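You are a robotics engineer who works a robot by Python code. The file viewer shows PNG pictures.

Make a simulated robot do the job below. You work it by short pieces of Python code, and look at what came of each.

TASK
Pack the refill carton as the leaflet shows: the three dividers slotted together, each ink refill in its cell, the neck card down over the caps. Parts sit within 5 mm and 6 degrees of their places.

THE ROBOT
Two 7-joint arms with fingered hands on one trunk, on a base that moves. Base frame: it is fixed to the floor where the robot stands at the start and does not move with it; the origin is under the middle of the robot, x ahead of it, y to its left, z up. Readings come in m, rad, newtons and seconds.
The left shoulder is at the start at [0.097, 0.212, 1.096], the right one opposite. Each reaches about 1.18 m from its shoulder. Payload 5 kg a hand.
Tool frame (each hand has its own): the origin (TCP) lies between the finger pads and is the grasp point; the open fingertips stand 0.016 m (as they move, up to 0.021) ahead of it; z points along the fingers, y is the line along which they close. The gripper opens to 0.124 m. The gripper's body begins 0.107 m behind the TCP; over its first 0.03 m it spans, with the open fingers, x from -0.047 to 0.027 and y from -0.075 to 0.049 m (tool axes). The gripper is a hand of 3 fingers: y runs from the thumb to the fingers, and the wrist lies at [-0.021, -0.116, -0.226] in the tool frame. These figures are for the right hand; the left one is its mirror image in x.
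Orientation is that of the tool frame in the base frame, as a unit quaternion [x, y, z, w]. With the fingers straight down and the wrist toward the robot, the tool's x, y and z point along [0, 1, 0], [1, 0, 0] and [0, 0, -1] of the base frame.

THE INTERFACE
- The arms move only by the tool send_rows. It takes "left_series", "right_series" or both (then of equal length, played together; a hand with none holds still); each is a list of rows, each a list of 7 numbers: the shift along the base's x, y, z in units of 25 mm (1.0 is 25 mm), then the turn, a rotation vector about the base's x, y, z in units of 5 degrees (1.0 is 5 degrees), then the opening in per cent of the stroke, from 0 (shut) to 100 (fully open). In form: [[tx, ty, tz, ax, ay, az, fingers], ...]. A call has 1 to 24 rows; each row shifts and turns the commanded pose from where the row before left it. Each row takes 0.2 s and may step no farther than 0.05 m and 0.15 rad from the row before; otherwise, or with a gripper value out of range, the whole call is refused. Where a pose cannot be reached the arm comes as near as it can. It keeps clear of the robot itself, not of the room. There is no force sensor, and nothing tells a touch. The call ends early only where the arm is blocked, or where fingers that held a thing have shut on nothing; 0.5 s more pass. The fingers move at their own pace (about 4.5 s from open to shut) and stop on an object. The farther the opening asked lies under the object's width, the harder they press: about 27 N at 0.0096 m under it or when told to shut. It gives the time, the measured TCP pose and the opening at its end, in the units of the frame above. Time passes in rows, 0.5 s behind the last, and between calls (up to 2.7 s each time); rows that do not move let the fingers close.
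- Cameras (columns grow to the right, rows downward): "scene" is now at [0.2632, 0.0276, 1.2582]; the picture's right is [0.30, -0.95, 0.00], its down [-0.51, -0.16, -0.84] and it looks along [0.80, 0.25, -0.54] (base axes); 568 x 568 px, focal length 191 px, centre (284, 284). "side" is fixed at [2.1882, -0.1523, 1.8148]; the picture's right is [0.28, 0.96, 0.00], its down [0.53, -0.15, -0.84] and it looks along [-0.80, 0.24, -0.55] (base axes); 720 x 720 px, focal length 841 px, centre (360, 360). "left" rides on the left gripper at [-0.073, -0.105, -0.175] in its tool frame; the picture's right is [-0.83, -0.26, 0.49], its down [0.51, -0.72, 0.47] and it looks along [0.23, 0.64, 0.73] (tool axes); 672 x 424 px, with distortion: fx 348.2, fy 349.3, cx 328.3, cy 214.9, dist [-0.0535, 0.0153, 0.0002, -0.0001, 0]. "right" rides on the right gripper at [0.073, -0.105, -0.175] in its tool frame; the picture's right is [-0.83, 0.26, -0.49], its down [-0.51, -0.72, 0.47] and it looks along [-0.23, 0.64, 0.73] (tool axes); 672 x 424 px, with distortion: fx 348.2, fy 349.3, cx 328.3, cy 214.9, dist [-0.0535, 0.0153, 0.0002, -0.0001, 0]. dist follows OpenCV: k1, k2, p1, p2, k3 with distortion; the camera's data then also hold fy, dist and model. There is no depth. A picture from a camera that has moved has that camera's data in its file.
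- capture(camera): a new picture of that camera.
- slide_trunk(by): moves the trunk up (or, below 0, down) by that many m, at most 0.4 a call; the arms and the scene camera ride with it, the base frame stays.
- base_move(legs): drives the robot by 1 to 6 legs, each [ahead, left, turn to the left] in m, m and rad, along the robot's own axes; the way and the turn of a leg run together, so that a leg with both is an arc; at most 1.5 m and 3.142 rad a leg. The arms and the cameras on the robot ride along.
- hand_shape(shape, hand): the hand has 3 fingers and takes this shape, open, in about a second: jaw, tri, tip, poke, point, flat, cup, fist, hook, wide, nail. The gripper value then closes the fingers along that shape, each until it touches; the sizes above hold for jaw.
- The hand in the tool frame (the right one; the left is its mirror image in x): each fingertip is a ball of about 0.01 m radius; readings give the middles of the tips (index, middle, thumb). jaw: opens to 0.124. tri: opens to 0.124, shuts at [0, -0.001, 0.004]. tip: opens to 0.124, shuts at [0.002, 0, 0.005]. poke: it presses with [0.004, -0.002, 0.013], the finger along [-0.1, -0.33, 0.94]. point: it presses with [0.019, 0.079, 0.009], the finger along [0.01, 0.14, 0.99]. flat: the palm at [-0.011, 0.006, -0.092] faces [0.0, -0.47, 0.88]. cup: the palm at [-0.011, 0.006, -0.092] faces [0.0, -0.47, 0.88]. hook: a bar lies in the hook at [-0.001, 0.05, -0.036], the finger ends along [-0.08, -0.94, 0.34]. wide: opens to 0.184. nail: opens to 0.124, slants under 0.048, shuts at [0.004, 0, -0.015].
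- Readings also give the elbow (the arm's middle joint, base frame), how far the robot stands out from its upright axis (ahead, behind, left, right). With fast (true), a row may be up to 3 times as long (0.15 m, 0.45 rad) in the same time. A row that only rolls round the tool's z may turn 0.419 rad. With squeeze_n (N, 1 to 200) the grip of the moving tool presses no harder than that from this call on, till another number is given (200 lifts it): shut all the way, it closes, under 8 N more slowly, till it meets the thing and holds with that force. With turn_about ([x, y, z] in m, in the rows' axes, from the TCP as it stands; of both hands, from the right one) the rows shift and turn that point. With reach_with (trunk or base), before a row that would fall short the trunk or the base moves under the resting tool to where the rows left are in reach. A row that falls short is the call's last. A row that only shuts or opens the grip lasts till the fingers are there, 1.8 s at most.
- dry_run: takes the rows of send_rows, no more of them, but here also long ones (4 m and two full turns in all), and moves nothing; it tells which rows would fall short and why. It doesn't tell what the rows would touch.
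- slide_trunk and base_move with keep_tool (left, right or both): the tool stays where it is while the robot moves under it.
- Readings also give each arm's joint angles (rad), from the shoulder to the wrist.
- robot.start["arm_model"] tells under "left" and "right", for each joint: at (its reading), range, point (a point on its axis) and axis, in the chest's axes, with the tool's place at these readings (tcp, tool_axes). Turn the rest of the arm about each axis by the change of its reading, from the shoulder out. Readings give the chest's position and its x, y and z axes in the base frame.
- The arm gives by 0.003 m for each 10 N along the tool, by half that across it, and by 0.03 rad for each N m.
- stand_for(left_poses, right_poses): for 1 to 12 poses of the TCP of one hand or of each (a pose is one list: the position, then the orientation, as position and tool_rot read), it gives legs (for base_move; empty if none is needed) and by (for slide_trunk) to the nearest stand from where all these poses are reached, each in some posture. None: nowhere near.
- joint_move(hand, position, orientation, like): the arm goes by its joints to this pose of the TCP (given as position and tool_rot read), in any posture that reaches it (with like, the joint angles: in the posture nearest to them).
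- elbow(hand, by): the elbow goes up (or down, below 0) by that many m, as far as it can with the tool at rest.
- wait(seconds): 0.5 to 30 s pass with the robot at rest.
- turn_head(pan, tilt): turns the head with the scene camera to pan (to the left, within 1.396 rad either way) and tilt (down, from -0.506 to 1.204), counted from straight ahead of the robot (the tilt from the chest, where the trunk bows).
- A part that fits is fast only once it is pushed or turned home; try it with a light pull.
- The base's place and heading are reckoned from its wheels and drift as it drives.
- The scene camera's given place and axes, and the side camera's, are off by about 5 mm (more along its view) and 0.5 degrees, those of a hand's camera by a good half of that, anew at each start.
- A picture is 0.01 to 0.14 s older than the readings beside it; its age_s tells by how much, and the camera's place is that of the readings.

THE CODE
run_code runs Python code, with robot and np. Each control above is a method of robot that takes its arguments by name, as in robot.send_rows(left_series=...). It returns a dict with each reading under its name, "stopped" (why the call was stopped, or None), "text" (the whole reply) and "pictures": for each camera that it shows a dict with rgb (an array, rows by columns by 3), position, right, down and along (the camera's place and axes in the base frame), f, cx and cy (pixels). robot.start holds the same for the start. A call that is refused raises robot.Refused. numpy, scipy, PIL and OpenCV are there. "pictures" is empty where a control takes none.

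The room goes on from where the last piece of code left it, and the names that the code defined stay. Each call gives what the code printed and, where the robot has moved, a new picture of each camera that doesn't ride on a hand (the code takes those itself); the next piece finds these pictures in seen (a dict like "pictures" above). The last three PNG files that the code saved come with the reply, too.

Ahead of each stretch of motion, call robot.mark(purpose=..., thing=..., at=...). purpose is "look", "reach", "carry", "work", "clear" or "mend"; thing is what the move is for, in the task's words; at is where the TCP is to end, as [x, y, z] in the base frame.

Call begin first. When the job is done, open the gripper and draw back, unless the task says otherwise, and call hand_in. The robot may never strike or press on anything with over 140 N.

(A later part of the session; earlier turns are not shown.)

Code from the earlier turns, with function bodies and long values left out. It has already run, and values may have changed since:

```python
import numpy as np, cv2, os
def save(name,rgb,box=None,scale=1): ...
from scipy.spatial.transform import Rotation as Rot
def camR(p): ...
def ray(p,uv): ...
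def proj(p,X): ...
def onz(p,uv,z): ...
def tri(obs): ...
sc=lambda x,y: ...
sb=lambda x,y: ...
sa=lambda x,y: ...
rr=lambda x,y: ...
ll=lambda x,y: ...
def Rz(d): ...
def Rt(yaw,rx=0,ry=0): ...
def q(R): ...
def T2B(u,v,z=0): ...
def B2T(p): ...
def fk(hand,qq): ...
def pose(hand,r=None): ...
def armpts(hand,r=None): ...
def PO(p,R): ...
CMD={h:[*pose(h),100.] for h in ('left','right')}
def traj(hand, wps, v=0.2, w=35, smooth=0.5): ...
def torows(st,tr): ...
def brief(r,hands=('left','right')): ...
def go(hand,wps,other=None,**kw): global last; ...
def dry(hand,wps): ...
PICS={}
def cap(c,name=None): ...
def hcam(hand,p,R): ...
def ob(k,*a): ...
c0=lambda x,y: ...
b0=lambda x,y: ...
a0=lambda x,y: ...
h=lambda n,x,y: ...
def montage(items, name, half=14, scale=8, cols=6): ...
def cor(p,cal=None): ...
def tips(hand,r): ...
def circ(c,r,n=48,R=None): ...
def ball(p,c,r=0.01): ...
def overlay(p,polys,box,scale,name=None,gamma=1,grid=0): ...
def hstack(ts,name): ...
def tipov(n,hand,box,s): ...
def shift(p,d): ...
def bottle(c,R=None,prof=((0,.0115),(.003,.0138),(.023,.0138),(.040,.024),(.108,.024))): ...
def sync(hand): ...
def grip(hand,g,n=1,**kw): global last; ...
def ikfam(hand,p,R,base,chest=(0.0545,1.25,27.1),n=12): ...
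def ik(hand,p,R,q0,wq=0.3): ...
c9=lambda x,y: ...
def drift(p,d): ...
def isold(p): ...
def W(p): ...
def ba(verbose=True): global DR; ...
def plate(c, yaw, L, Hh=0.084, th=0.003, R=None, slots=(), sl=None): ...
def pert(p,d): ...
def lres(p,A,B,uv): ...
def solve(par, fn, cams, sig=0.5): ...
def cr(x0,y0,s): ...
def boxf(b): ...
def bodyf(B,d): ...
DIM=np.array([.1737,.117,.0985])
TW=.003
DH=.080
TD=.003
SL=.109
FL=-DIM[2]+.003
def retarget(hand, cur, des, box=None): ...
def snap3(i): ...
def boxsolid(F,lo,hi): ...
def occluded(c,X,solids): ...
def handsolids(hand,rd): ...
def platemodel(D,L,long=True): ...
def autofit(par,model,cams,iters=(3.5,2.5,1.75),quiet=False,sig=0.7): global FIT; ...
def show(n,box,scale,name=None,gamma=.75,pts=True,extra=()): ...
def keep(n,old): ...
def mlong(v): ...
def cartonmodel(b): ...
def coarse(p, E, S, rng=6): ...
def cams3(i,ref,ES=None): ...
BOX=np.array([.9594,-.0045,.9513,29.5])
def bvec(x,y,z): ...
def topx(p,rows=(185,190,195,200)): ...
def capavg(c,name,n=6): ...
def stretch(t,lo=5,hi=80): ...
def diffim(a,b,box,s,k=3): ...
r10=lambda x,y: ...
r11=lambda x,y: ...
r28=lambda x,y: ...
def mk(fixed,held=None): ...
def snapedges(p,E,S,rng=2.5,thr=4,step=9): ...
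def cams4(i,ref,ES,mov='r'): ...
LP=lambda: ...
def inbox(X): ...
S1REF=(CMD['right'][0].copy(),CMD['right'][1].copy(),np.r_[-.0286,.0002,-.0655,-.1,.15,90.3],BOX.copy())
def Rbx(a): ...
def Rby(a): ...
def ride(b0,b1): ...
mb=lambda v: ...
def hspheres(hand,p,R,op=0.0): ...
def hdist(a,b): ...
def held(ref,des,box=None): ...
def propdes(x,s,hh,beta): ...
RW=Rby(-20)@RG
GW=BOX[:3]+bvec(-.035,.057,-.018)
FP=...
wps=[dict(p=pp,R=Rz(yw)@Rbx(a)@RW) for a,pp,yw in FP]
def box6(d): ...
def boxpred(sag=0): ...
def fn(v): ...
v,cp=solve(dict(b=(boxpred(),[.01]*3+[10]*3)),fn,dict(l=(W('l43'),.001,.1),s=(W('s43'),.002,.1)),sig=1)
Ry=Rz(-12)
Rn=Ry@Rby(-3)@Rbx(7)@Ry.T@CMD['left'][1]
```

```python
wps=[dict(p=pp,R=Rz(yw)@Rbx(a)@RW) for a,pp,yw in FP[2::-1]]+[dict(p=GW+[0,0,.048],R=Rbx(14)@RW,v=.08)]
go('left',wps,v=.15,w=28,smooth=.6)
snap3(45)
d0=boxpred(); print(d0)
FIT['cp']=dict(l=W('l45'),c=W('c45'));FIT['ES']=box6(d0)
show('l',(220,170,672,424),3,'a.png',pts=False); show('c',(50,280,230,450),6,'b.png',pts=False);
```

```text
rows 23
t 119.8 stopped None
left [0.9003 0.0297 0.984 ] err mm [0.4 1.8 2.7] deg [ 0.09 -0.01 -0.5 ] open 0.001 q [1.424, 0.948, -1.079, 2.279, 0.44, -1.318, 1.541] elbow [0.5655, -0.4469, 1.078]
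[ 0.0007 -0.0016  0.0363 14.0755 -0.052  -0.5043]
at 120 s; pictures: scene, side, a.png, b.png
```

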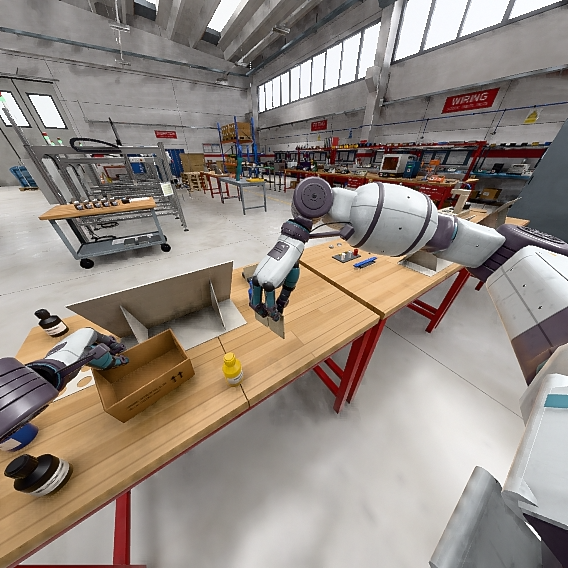

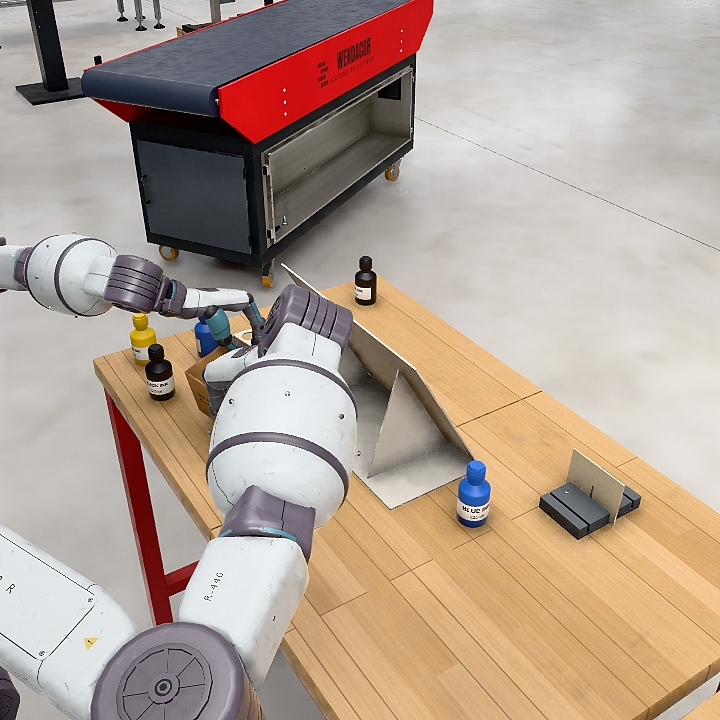

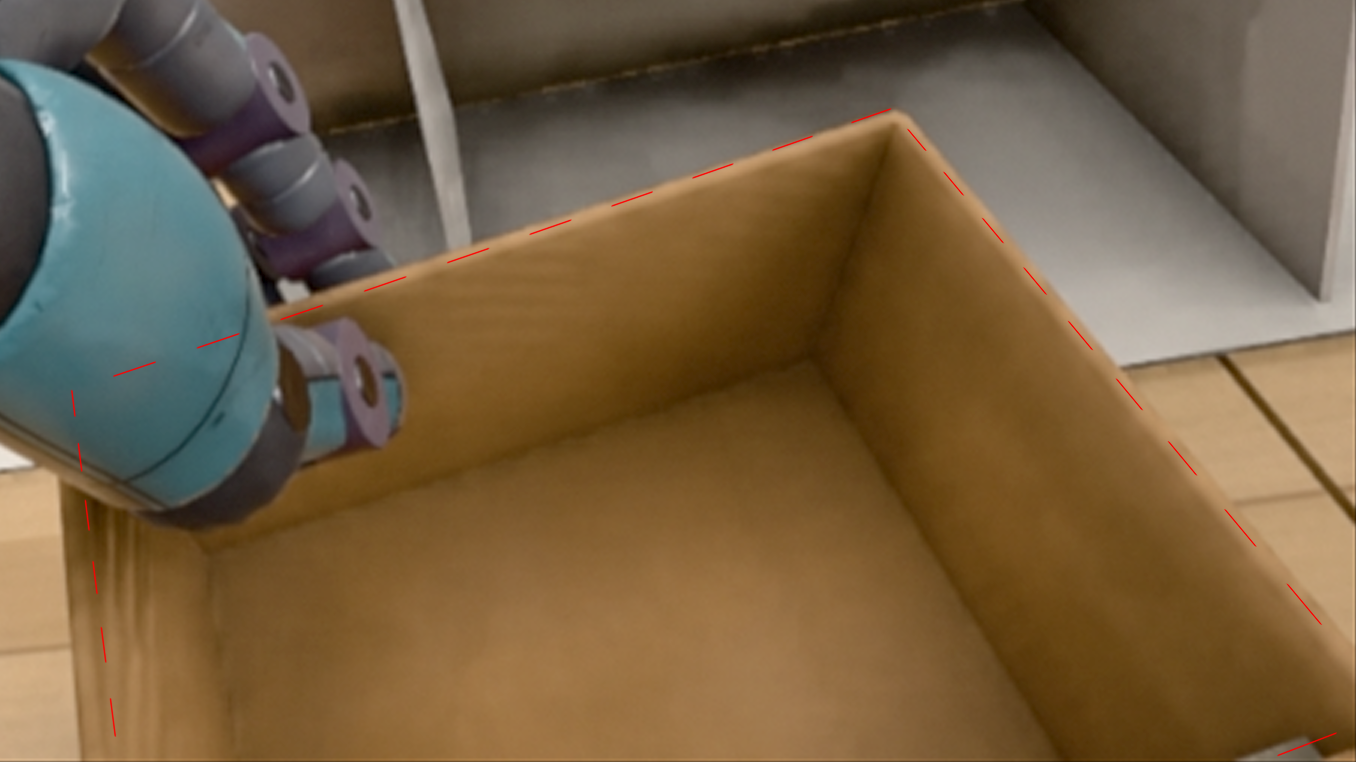

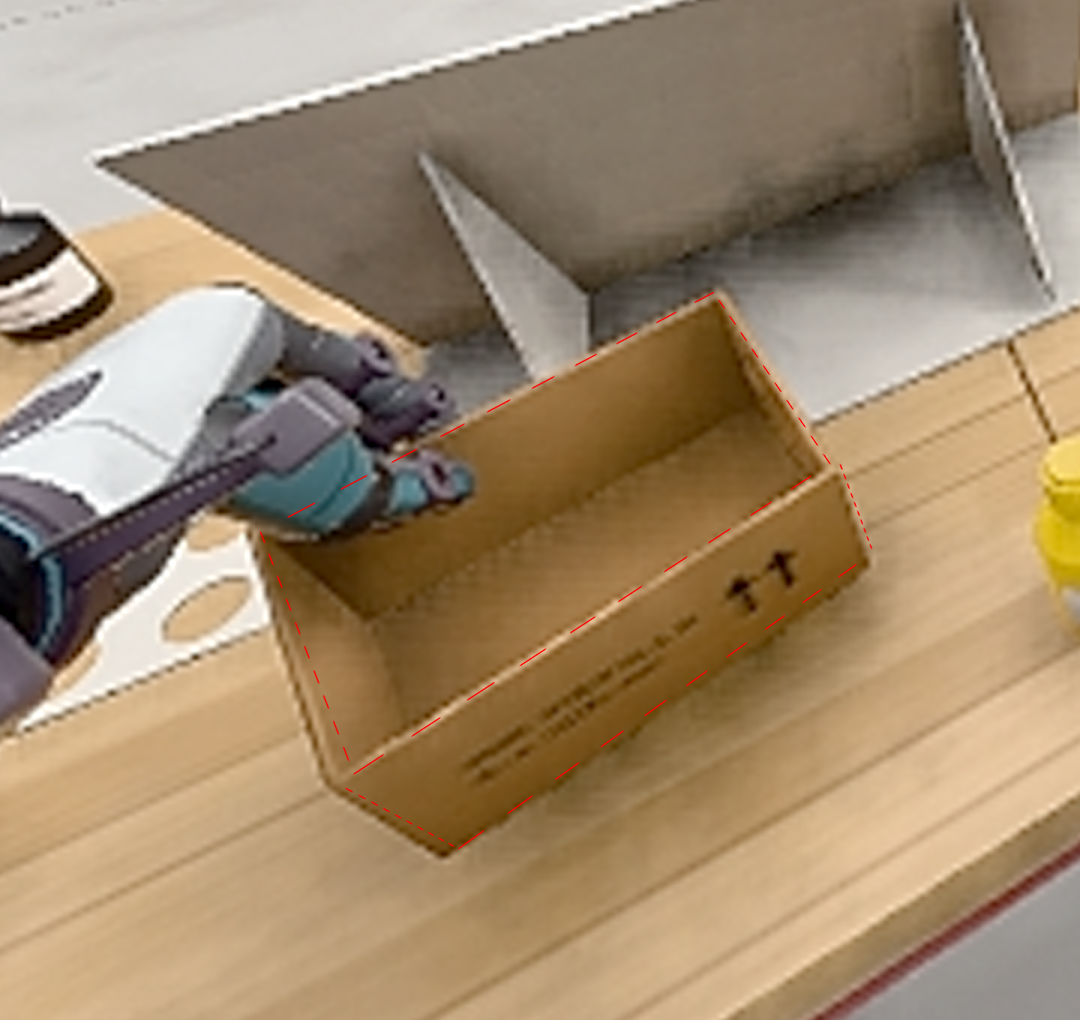

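```python
def pivot(a,side):
    pv=BOX[:3]+bvec(0,side*DIM[1]/2,-DIM[2]); return dict(p=pv+Rbx(a)@(GW-pv),R=Rbx(a)@RW)
PD=propdes(.062,.057,.052,41); pr=held(S1REF,PD)
print(inbox(pr[0]),hdist(hspheres('left',GW,RW),hspheres('right',*pr)),hdist(hspheres('left',GW,RW),hspheres('right',pr[0]+[0,0,.06],pr[1])))
go('left',[dict(**pivot(8,-1),v=.04),dict(**pivot(2,-1),w=8),dict(**pivot(0,-1),w=4)],smooth=.4)
wr=[dict(p=pr[0]+[0.02,0,.085],R=pr[1]),dict(p=pr[0]+[0,0,.055],v=.1)]
dry('right',wr+[dict(p=pr[0])])
go('right',wr,v=.18,smooth=.4)
snap3(46)
LW=np.array([0,-.054,FL,0,0,0]); M=mk(['long','s1'])
FIT['cp']=dict(l=W('l46'),c=W('c46'),r=W('r46'));FIT['ES']=M(dict(box=BOX,long=LW,s1=PD+[0,0,.055,0,0,0]))
show('l',(220,100,672,424),3,'a.png',pts=False); show('c',(50,280,230,450),6,'b.png',pts=False);show('r',(120,100,572,424),3,'c.png',pts=False);
```

```text
[ 0.0619 -0.0285  0.0288] (np.float64(0.053), 11, 7) (np.float64(0.023), 11, 3)
rows 13
t 122.7 stopped None
left [0.8994 0.0252 0.9333] err mm [-0.5 -2.7  0. ] deg [ 0.21  0.29 -0.38] open 0.0013 q [1.424, 0.927, -1.08, 2.169, 0.674, -1.304, 1.492] elbow [0.5692, -0.4414, 1.0726]
every row is in reach
right fingertips at the last pose, as now bent (base frame): [[1.02, -0.007, 0.971], [1.011, 0.008, 0.987], [1.033, 0.007, 0.977]]
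rows 11
t 125.4 stopped None
right [1.0277 0.0008 1.034 ] err mm [ 1.4 -0.4 -1.1] deg [-0.13 -0.2  -0.05] open 0.0001 q [1.751, 0.883, -1.309, 2.251, 1.164, -0.763, -0.609] elbow [1.6431, -0.0658, 1.1533]
at 125 s; pictures: scene, side, a.png, b.png, c.png
```

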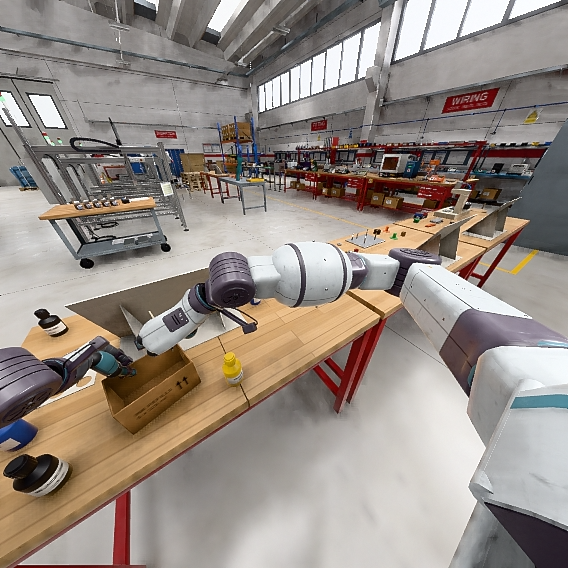

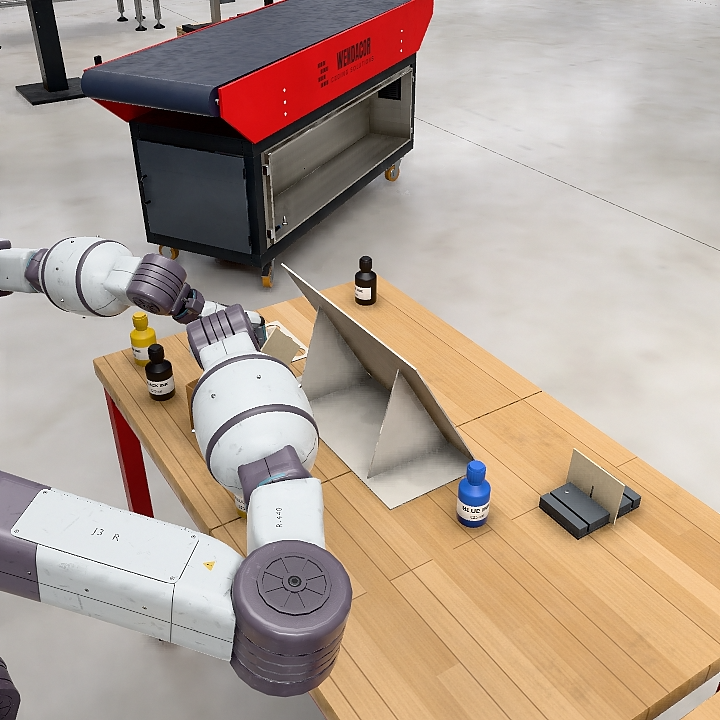

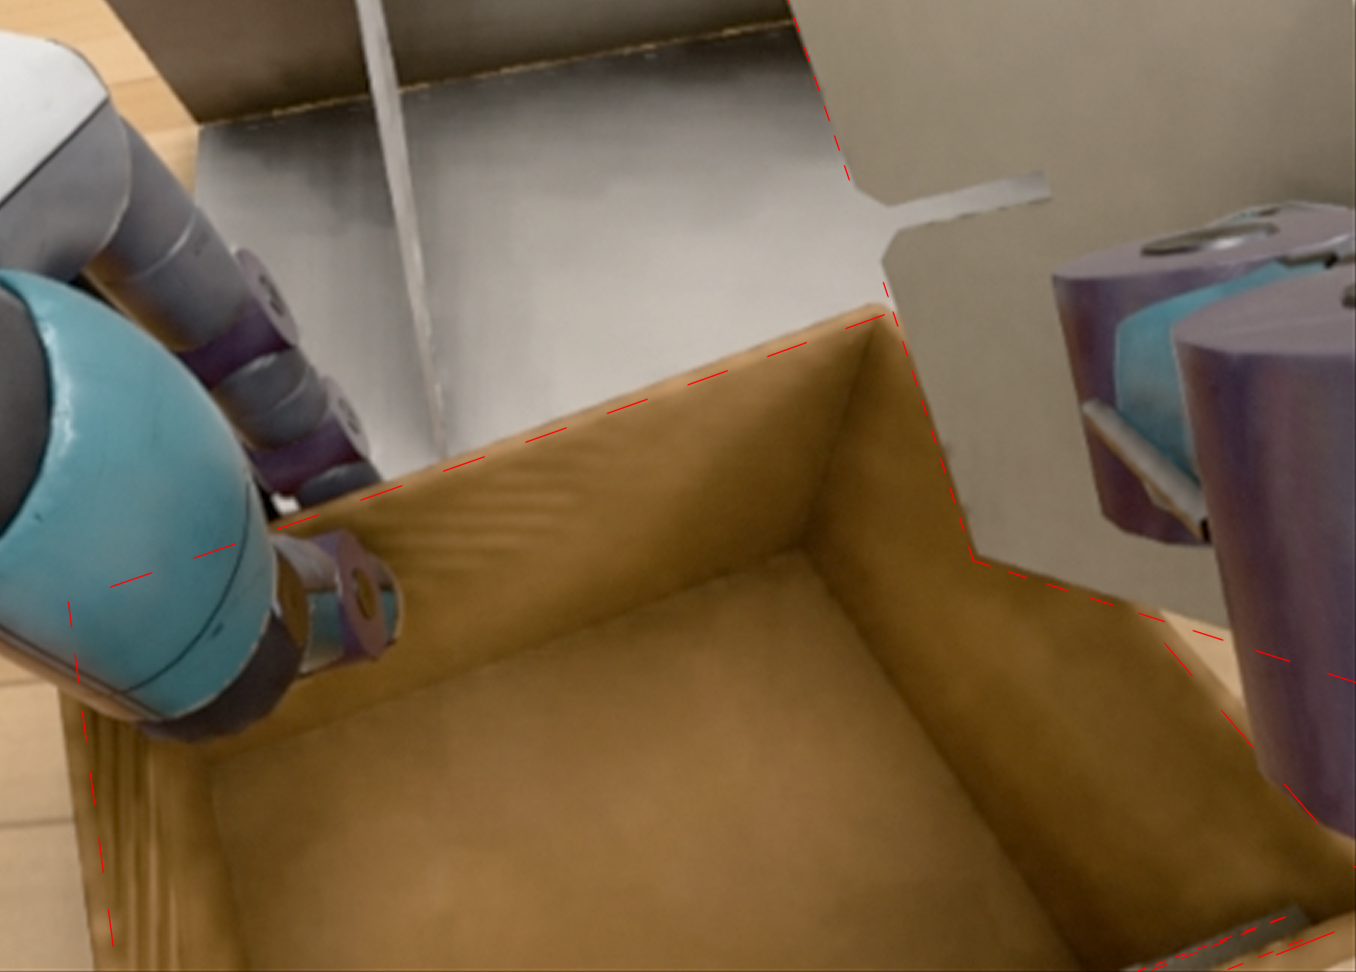

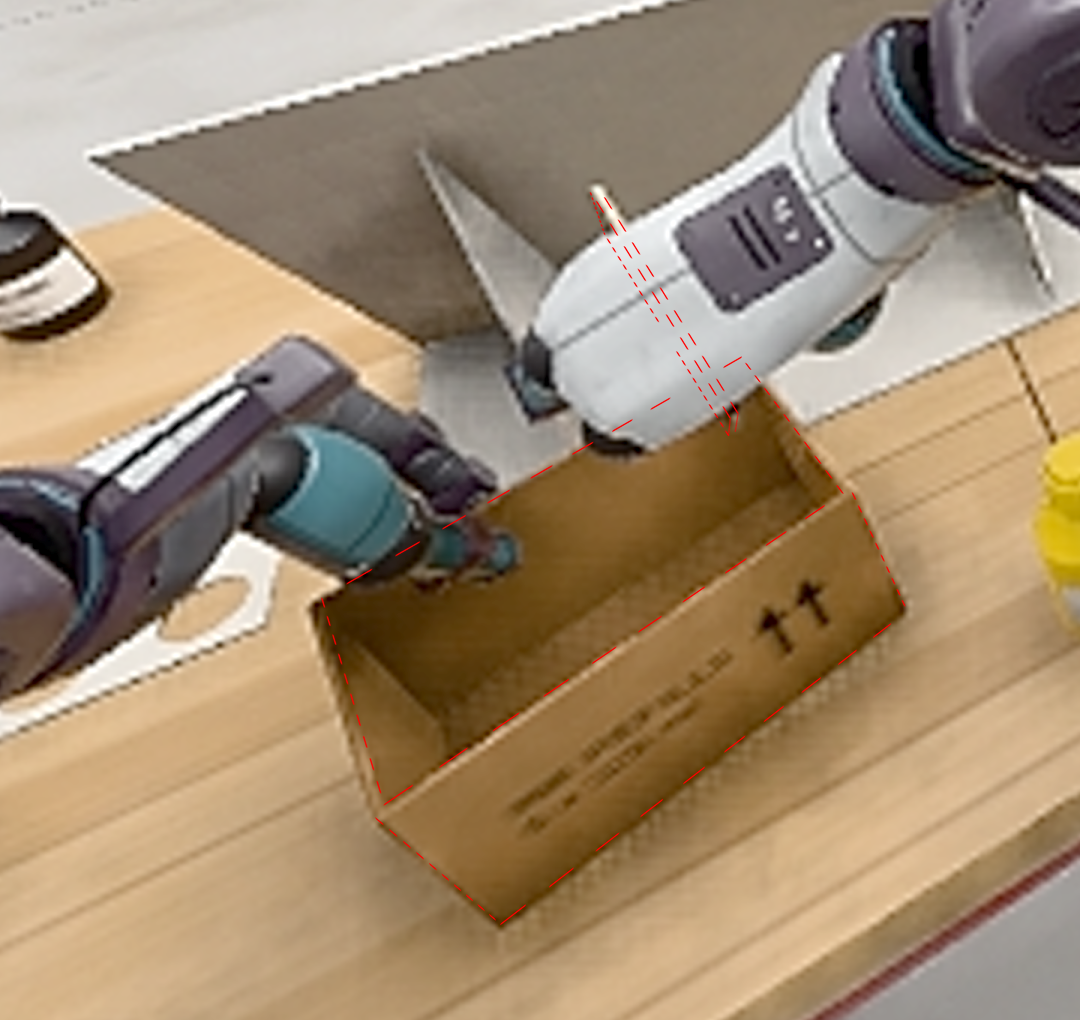

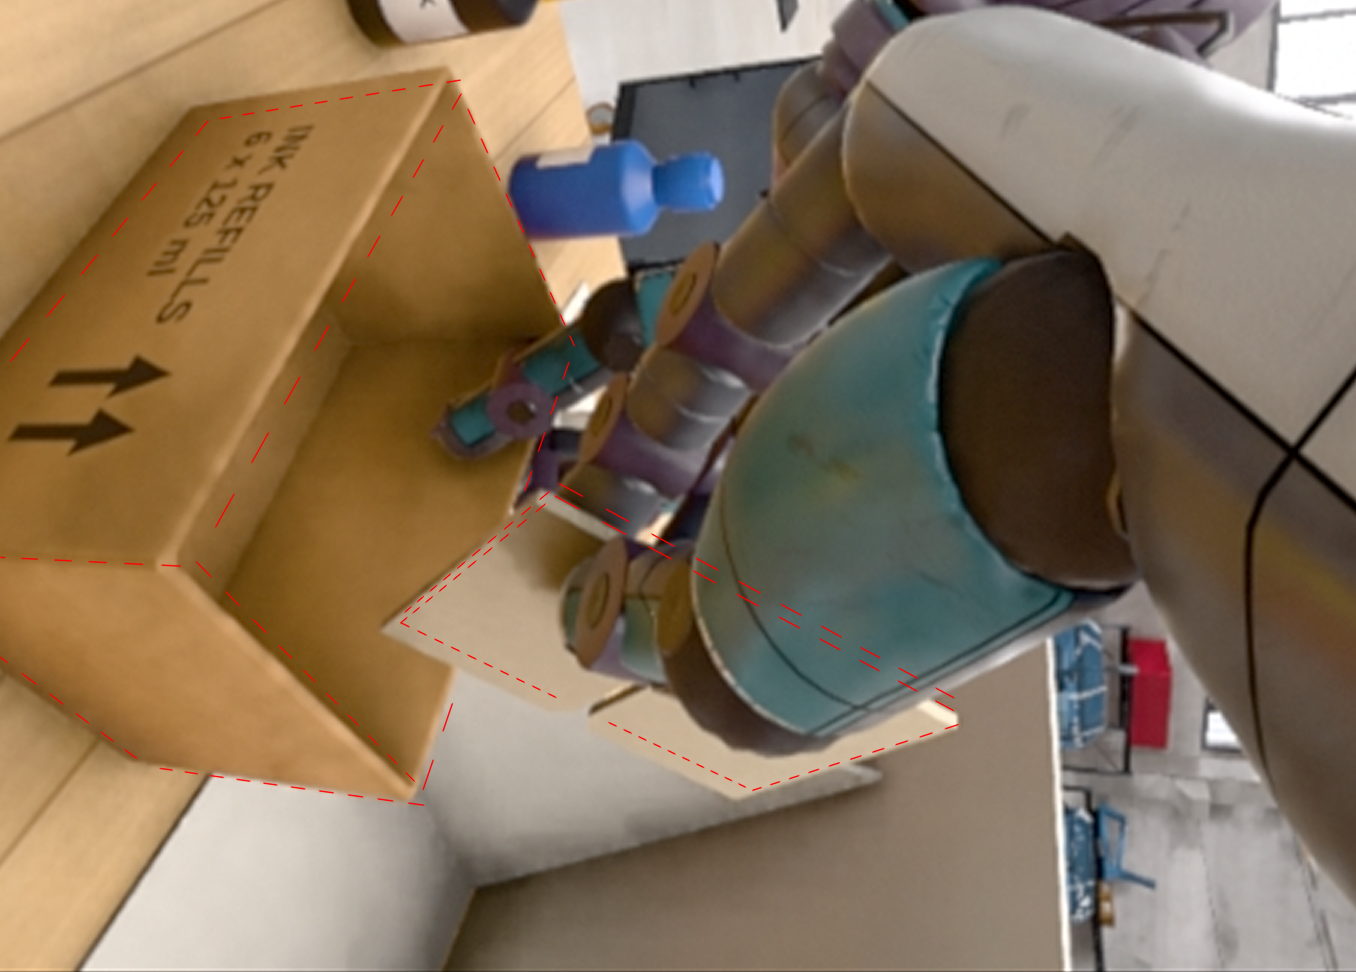

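```python
R_=cr(120,100,3);L_=cr(220,100,3);C_=cr(50,280,6)
def fn(v):
    B=boxf(v['box']); D=bodyf(B,v['s1']); l=SL/2; e=TD/2; a,w,Hh=DIM/[2,2,1]; t=TW
    return [('r',B(-a,-w,0),R_(447,67)),('r',B(-a,-w,-Hh),R_(190,107)),('r',B(a,-w,0),R_(158,566)),('r',B(a-t,-w+t,0),R_(180,560)),('r',B(a,w,0),R_(409,801)),('r',B(a-t,w-t,0),R_(406,782)),('r',B(a,w,-Hh),R_(133,759)),
    ('r',D(-l,-e,0),R_(381,630)),('r',D(l,-e,0),R_(738,799)),('r',D(l,-e,DH),R_(957,731)),('r',D(-l,-e,DH),R_(538,503)),
    ('l',B(a,w,0),L_(877,302)),('l',B(a-t,w-t,0),L_(877,317)),('l',B(a-t,w-t,FL),L_(803,548)),('l',B(-a+t,w-t,FL),L_(208,758)),('l',D(-l,e,0),L_(974,558)),('l',(D(-l,e,0),D(l,e,0)),L_(792,0)),('l',(D(-l,e,0),D(-l,e,DH)),L_(1222,628)),
    ('l',D(v['sw'],e,v['sd']),L_(1043,170)),('l',D(-v['sw'],e,v['sd']),L_(1052,198)),('l',D(v['sw'],e,v['cd']),L_(889,206)),('l',D(-v['sw'],e,v['cd']),L_(899,231)),('l',D(v['cw'],e,0),L_(856,189)),('l',D(-v['cw'],e,0),L_(881,260)),
    ('c',B(-a,-w,0),C_(376,820)),('c',B(-a,-w,-Hh),C_(500,926)),('c',B(a,-w,-Hh),C_(905,606)),('c',B(a,-w,0),C_(852,495))]
v,cp=solve(dict(box=(BOX,[.003,.003,.001,1]),s1=(PD+[0,0,.055,0,0,0],[.005]*3+[2]*3),sw=(.002,.002),sd=(.04,.005),cd=(.01,.005),cw=(.007,.003)),fn,dict(l=(W('l46'),.0015,.25),r=(W('r46'),.0015,.25),c=(W('c46'),.0015,.2)),sig=.6)
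```

```text
rms 0.5 [(3, 'r', [-1.5, -0.0]), (11, 'l', [1.2, 0.2]), (13, 'l', [-1.1, -0.6]), (15, 'l', [0.4, -1.1])]
box [ 0.959  -0.0043  0.9507 29.9331] +- [0.0014 0.0012 0.0008 0.2485]
s1 [  0.0649   0.0431   0.0466  -0.1372 -40.5612  89.3749] +- [0.0004 0.0004 0.0004 0.4168 0.2197 0.289 ]
sw 0.0018 +- 0.0001
sd 0.0398 +- 0.0005
cd 0.0072 +- 0.0005
cw 0.0059 +- 0.0002
@l [ 1.5 -1.   1.6] [0.08 0.02 0.23]
@r [-2.8  0.8 -0. ] [ 0.45  0.2  -0.38]
@c [ 0.4  0.1 -0. ] [-0.01 -0.06 -0.05]
at 125 s; pictures: none, as the robot has not moved
```

```python
BOX[3]=29.8
S1REF=(CMD['right'][0].copy(),CMD['right'][1].copy(),v['s1'].copy(),BOX.copy())
go('right',[dict(p=CMD['right'][0]+bvec(0,-.0005,-.0543))],v=.07,smooth=.3)
cap('left','l47');cap('right','r47')
wp=pivot(-4,1); wp['p']=wp['p']-[0,0,.0007]
go('left',[dict(**wp,w=6)],smooth=.2)
last=robot.wait(seconds=.5)
snap3(48)
hstack([overlay(PICS[n],[],(300,170,672,424),2,gamma=.7) for n in('l47','l48')],'a.png')
hstack([overlay(PICS[n],[],(120,60,420,424),2.4,gamma=.7) for n in('r47','r48')],'b.png')
overlay(PICS['c48'],[],(50,280,230,450),6,'c.png',gamma=.7);
```

```text
rows 6
t 127.1 stopped None
right [ 1.0268 -0.0001  0.9802] err mm [ 0.3 -0.9 -0.6] deg [-0.04 -0.12  0.06] open 0.0005 q [1.667, 0.881, -1.351, 2.236, 1.061, -0.703, -0.611] elbow [1.644, -0.0773, 1.1235]
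rows 5
t 128.6 stopped None
left [0.8969 0.032  0.9325] err mm [-0.2 -0.8  0. ] deg [ 0.16  0.13 -0.38] open 0.0007 q [1.442, 0.915, -1.068, 2.121, 0.77, -1.312, 1.457] elbow [0.5718, -0.4331, 1.072]
at 129 s; pictures: scene, side, a.png, b.png, c.png
```

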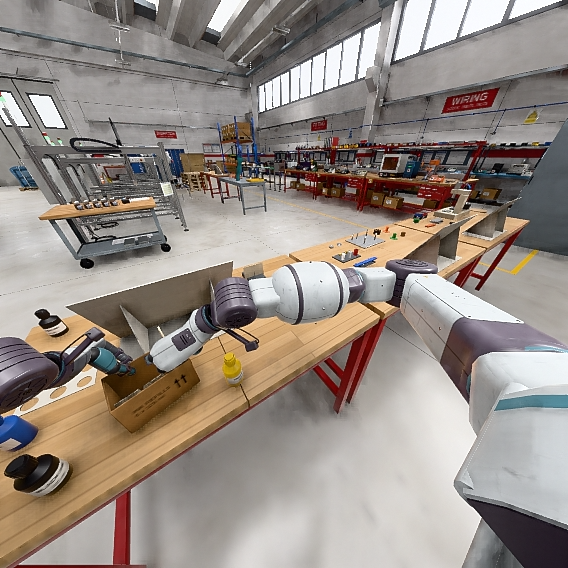

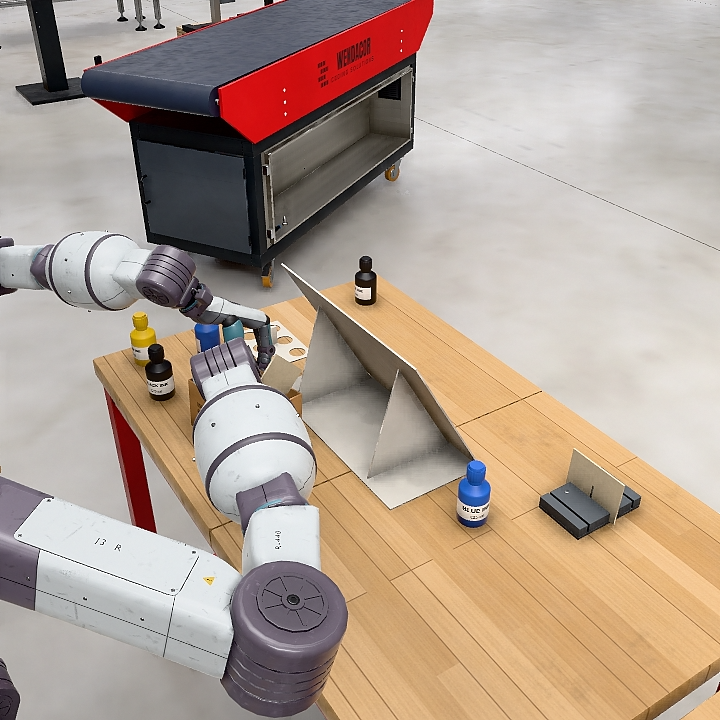

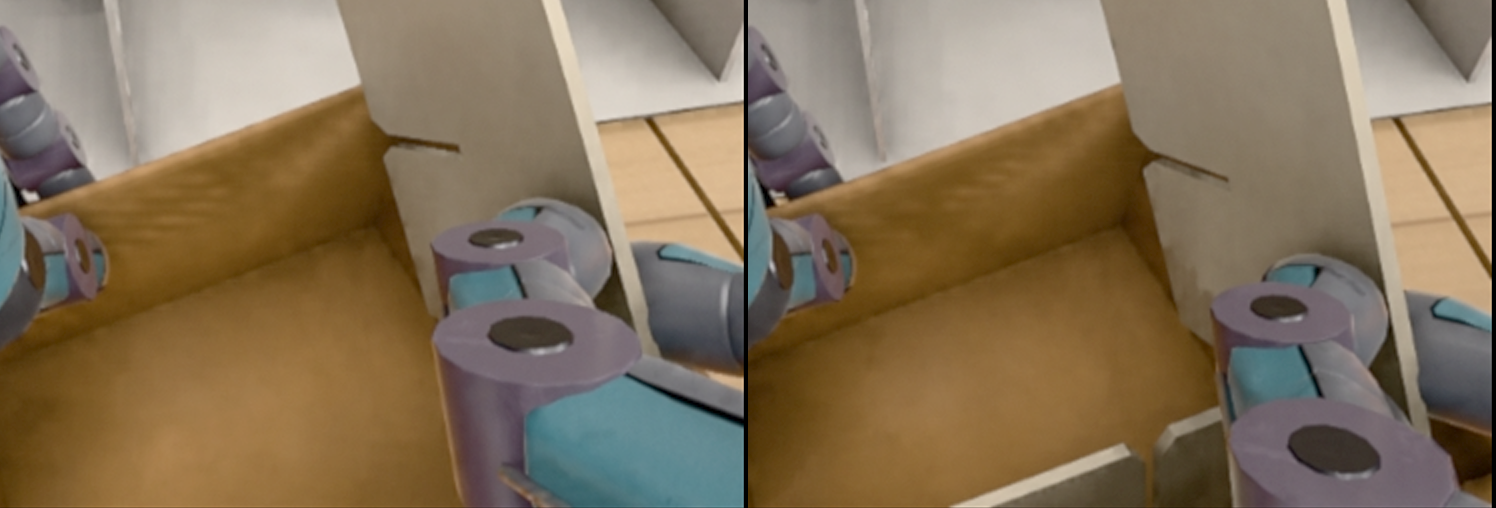

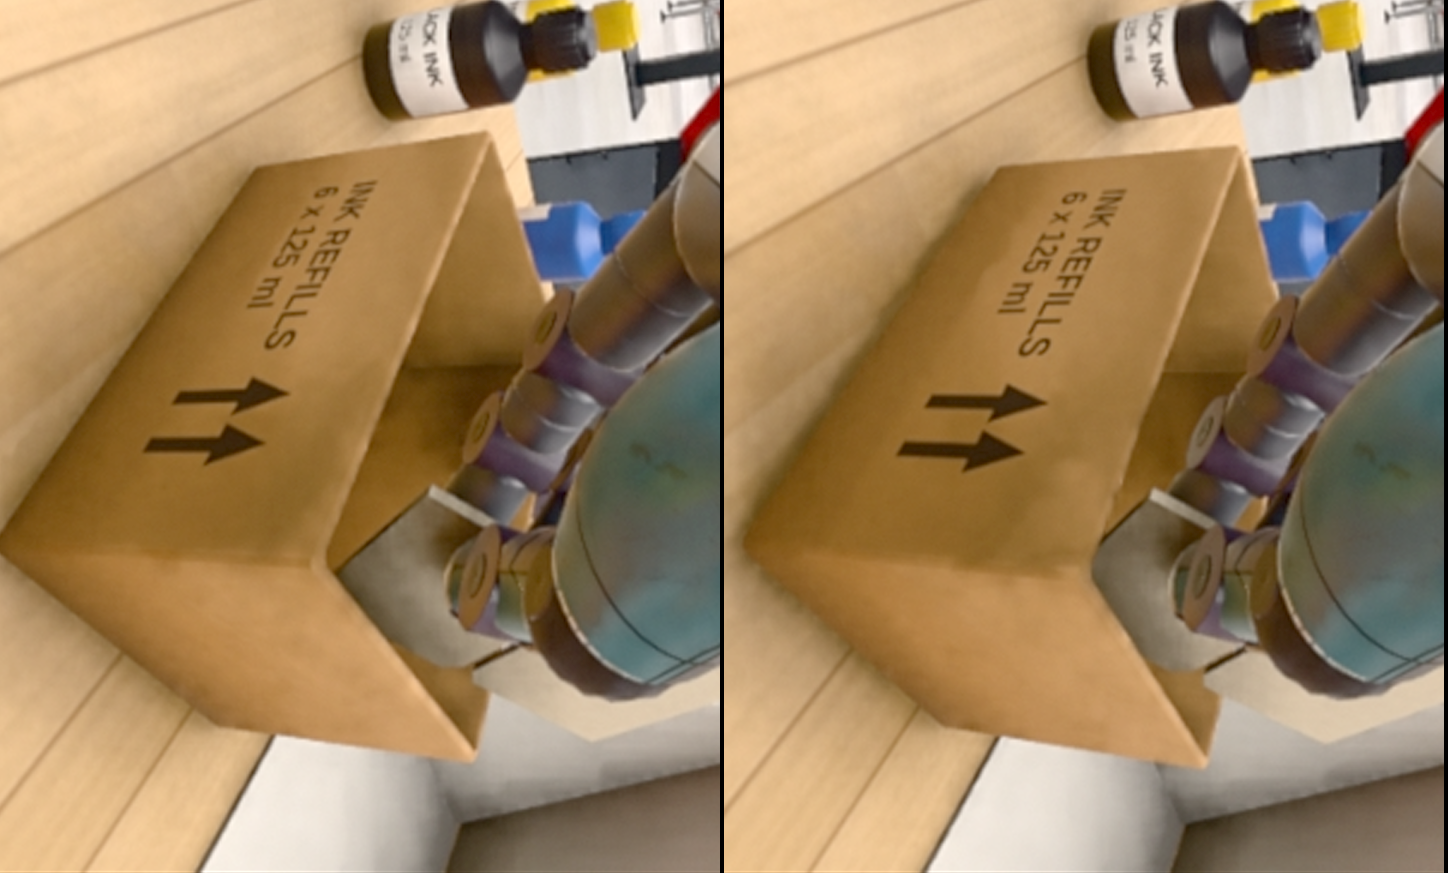

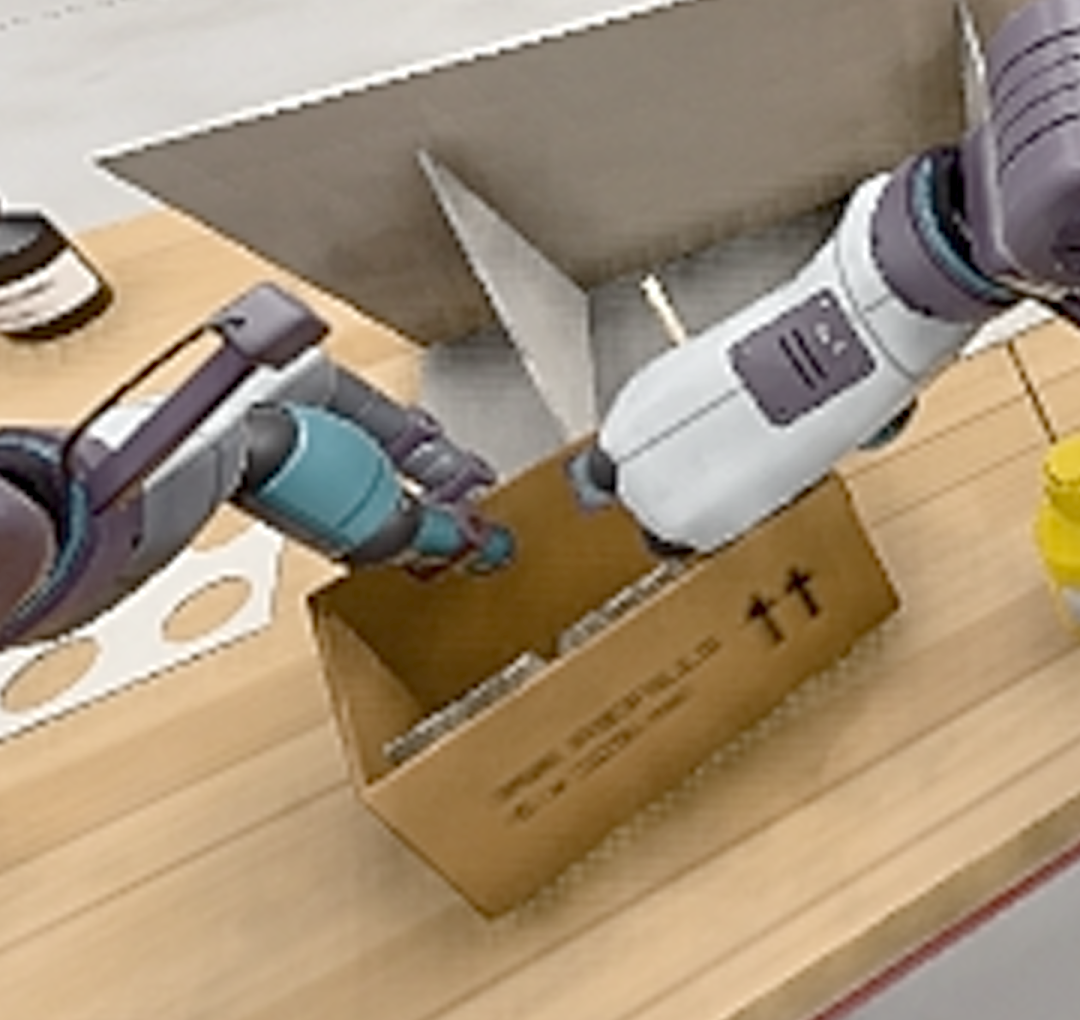

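```python
import inspect
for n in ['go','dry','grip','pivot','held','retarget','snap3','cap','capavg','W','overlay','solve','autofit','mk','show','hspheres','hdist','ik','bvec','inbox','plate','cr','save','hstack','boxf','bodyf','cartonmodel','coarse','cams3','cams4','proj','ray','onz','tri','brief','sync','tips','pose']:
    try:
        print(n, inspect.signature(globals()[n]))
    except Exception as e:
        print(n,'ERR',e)
print(BOX, CMD)
print({k:(v if k not in ('pictures','text') else '') for k,v in last.items()})
```

```text
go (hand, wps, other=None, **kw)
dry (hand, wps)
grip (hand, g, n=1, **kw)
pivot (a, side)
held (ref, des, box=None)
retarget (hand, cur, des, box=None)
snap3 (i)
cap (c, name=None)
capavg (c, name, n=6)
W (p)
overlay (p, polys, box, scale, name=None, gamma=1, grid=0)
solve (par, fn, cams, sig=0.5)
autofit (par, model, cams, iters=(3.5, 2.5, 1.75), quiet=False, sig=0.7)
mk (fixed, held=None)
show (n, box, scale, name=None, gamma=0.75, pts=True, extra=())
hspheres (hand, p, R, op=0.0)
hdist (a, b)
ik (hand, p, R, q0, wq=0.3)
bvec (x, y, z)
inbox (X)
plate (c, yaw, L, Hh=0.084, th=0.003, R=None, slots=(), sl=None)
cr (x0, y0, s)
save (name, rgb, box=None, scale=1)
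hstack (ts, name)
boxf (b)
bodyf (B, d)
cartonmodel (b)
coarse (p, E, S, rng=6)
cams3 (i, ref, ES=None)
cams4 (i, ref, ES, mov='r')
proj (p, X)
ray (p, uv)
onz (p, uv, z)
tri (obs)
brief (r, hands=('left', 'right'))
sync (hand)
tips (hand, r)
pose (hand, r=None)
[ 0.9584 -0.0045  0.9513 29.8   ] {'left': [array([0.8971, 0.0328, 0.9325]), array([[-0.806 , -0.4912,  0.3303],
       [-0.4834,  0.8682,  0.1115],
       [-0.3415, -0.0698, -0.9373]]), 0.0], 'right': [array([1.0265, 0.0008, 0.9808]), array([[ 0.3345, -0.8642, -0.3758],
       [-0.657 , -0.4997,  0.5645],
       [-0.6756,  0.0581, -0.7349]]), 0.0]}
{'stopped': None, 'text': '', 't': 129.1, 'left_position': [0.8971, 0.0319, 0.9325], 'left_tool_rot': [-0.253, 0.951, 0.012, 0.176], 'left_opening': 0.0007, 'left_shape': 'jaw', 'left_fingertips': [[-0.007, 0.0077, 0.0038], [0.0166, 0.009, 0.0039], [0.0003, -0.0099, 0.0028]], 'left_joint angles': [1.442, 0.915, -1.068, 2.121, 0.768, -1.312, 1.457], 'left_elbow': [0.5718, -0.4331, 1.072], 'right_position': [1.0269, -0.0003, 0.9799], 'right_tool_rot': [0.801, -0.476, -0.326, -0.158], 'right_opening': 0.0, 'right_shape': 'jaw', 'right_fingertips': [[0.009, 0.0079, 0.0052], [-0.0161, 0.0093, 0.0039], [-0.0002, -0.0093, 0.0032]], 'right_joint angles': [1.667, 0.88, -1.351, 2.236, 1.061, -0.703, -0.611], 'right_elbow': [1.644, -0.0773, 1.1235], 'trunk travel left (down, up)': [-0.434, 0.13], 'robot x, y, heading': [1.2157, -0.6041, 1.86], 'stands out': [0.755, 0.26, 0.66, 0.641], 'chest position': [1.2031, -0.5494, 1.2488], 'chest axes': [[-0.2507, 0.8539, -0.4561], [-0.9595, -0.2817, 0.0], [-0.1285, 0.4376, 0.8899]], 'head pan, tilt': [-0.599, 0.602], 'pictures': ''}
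at 129 s; pictures: none, as the robot has not moved
```

```python
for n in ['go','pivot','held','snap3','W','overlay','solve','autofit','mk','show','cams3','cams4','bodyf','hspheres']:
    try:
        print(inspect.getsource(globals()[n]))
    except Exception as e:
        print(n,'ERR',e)
snap3(49)
print(PICS['r49'].keys())
save('a_r.png',PICS['r49']['rgb'],None,2)
save('a_l.png',PICS['l49']['rgb'],None,2)
p=W('s49'); c=proj(p,BOX[:3]); print(c)
save('a_s.png',PICS['s49']['rgb'],(int(c[0])-80,int(c[1])-80,int(c[0])+80,int(c[1])+80),6)
```

```text
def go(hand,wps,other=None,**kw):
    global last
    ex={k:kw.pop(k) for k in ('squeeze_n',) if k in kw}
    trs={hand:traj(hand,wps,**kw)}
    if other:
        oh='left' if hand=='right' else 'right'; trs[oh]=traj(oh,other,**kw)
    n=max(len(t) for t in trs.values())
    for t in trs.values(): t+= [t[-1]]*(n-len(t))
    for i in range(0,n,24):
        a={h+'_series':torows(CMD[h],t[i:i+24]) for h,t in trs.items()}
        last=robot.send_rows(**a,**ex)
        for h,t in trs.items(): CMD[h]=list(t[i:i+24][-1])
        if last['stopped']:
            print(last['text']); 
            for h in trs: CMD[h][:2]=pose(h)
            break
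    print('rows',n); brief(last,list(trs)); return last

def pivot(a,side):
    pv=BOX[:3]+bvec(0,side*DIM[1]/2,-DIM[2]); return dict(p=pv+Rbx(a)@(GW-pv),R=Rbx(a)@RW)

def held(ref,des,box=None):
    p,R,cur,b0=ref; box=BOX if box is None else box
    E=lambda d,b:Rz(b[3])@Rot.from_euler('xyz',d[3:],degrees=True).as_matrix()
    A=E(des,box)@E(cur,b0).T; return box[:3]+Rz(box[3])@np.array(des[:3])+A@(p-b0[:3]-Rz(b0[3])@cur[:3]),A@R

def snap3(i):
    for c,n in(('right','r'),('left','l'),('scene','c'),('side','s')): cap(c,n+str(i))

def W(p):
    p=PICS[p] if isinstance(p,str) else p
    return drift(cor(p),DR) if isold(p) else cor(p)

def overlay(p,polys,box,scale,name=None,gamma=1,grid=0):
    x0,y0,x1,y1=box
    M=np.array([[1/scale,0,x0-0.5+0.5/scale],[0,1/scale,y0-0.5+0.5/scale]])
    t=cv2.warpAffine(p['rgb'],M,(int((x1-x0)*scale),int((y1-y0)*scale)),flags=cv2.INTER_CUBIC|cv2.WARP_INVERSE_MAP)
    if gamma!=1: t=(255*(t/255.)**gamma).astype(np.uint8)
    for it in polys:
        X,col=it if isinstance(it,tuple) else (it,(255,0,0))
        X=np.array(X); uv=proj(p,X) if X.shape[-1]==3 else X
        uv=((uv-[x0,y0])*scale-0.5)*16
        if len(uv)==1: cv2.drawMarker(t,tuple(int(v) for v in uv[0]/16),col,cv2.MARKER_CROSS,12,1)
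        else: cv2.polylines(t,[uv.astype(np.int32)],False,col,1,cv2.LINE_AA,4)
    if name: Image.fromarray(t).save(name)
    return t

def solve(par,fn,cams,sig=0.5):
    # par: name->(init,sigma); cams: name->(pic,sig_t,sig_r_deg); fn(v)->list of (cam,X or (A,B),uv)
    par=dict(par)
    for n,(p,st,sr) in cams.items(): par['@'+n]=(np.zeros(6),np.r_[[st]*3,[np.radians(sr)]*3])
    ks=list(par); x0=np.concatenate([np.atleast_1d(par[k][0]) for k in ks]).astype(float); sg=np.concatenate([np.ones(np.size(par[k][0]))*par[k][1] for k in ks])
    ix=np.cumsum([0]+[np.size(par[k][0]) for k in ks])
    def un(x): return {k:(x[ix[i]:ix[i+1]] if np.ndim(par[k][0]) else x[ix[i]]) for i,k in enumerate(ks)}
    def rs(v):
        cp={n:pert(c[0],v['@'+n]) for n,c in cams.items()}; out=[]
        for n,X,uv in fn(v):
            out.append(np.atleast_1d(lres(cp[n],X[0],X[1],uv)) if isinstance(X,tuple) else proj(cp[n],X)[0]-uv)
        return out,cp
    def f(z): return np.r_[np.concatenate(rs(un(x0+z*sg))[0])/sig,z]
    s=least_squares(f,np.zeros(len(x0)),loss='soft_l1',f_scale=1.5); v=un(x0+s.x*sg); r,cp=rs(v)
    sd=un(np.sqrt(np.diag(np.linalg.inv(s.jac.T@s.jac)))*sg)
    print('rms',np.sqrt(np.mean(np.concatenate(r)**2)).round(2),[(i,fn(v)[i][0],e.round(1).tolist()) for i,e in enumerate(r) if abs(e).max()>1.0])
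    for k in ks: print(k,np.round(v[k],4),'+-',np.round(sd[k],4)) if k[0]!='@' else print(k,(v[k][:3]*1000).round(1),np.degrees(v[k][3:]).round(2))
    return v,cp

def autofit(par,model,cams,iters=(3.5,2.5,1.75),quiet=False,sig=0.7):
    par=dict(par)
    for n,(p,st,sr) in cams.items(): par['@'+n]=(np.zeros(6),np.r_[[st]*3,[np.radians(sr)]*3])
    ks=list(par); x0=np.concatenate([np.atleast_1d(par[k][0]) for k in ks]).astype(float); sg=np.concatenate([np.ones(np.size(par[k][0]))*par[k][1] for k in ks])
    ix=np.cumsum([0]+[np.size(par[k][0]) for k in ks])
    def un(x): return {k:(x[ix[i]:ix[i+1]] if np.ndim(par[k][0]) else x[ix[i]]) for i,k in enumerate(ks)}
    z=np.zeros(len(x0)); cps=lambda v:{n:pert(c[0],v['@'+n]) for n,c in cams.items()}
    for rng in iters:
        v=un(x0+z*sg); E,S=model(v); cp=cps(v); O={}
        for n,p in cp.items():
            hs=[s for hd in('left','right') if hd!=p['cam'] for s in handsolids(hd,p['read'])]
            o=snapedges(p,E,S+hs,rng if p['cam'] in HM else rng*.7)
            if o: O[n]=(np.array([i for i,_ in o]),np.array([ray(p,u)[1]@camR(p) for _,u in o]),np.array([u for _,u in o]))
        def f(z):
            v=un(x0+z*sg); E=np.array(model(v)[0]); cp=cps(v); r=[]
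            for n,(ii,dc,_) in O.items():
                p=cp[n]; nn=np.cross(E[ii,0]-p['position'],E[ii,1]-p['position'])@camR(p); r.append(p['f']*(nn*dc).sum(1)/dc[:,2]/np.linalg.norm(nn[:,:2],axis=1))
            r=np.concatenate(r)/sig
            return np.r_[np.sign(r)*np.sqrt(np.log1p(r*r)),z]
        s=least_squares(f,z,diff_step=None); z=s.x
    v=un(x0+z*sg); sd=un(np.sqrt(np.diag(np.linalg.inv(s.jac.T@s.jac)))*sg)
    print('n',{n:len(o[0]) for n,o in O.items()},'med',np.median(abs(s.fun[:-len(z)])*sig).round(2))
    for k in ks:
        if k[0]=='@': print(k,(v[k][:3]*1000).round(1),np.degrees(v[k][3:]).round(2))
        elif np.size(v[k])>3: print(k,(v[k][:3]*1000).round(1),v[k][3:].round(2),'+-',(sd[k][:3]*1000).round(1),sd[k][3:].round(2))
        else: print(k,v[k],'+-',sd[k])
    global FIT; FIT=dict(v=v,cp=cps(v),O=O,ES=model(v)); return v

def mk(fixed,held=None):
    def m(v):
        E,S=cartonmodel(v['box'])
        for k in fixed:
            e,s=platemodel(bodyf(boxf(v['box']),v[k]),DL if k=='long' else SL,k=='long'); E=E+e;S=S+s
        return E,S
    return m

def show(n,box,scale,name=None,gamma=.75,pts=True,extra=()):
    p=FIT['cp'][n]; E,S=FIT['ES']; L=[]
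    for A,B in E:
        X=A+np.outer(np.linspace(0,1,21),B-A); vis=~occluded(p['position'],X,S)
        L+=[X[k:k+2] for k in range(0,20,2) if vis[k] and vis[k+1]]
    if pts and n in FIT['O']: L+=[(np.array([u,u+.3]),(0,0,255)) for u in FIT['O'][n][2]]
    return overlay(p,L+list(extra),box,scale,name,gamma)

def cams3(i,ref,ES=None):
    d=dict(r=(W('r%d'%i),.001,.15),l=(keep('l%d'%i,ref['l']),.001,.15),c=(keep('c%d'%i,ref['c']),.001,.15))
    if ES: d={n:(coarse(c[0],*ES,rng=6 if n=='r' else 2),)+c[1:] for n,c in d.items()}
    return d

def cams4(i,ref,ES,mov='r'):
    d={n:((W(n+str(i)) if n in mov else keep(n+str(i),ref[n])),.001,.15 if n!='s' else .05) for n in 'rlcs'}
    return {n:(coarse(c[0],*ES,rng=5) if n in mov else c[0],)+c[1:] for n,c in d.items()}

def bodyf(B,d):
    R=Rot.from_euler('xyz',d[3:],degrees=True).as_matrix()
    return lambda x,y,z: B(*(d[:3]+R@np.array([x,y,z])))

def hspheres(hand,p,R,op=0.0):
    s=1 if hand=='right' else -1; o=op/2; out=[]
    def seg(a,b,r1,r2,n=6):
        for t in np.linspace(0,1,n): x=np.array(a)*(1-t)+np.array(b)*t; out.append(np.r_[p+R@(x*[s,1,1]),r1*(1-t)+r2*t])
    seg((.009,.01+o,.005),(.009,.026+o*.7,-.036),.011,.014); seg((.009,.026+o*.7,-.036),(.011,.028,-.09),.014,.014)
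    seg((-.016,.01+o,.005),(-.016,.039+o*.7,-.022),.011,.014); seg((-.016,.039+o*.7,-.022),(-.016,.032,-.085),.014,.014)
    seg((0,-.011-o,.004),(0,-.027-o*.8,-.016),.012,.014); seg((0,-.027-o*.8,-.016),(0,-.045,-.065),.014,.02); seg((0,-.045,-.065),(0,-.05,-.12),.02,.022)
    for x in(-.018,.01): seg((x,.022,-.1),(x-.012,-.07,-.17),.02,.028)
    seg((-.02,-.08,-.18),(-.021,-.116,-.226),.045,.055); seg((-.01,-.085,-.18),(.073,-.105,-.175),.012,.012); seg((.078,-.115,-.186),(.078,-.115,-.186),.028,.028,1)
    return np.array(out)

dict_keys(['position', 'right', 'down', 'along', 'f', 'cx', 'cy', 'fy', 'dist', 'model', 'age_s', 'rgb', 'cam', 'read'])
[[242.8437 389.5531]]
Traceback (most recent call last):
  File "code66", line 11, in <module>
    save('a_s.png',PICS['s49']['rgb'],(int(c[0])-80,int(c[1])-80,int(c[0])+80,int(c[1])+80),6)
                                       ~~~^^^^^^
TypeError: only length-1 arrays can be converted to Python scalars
at 129 s; pictures: a_r.png, a_l.png
```

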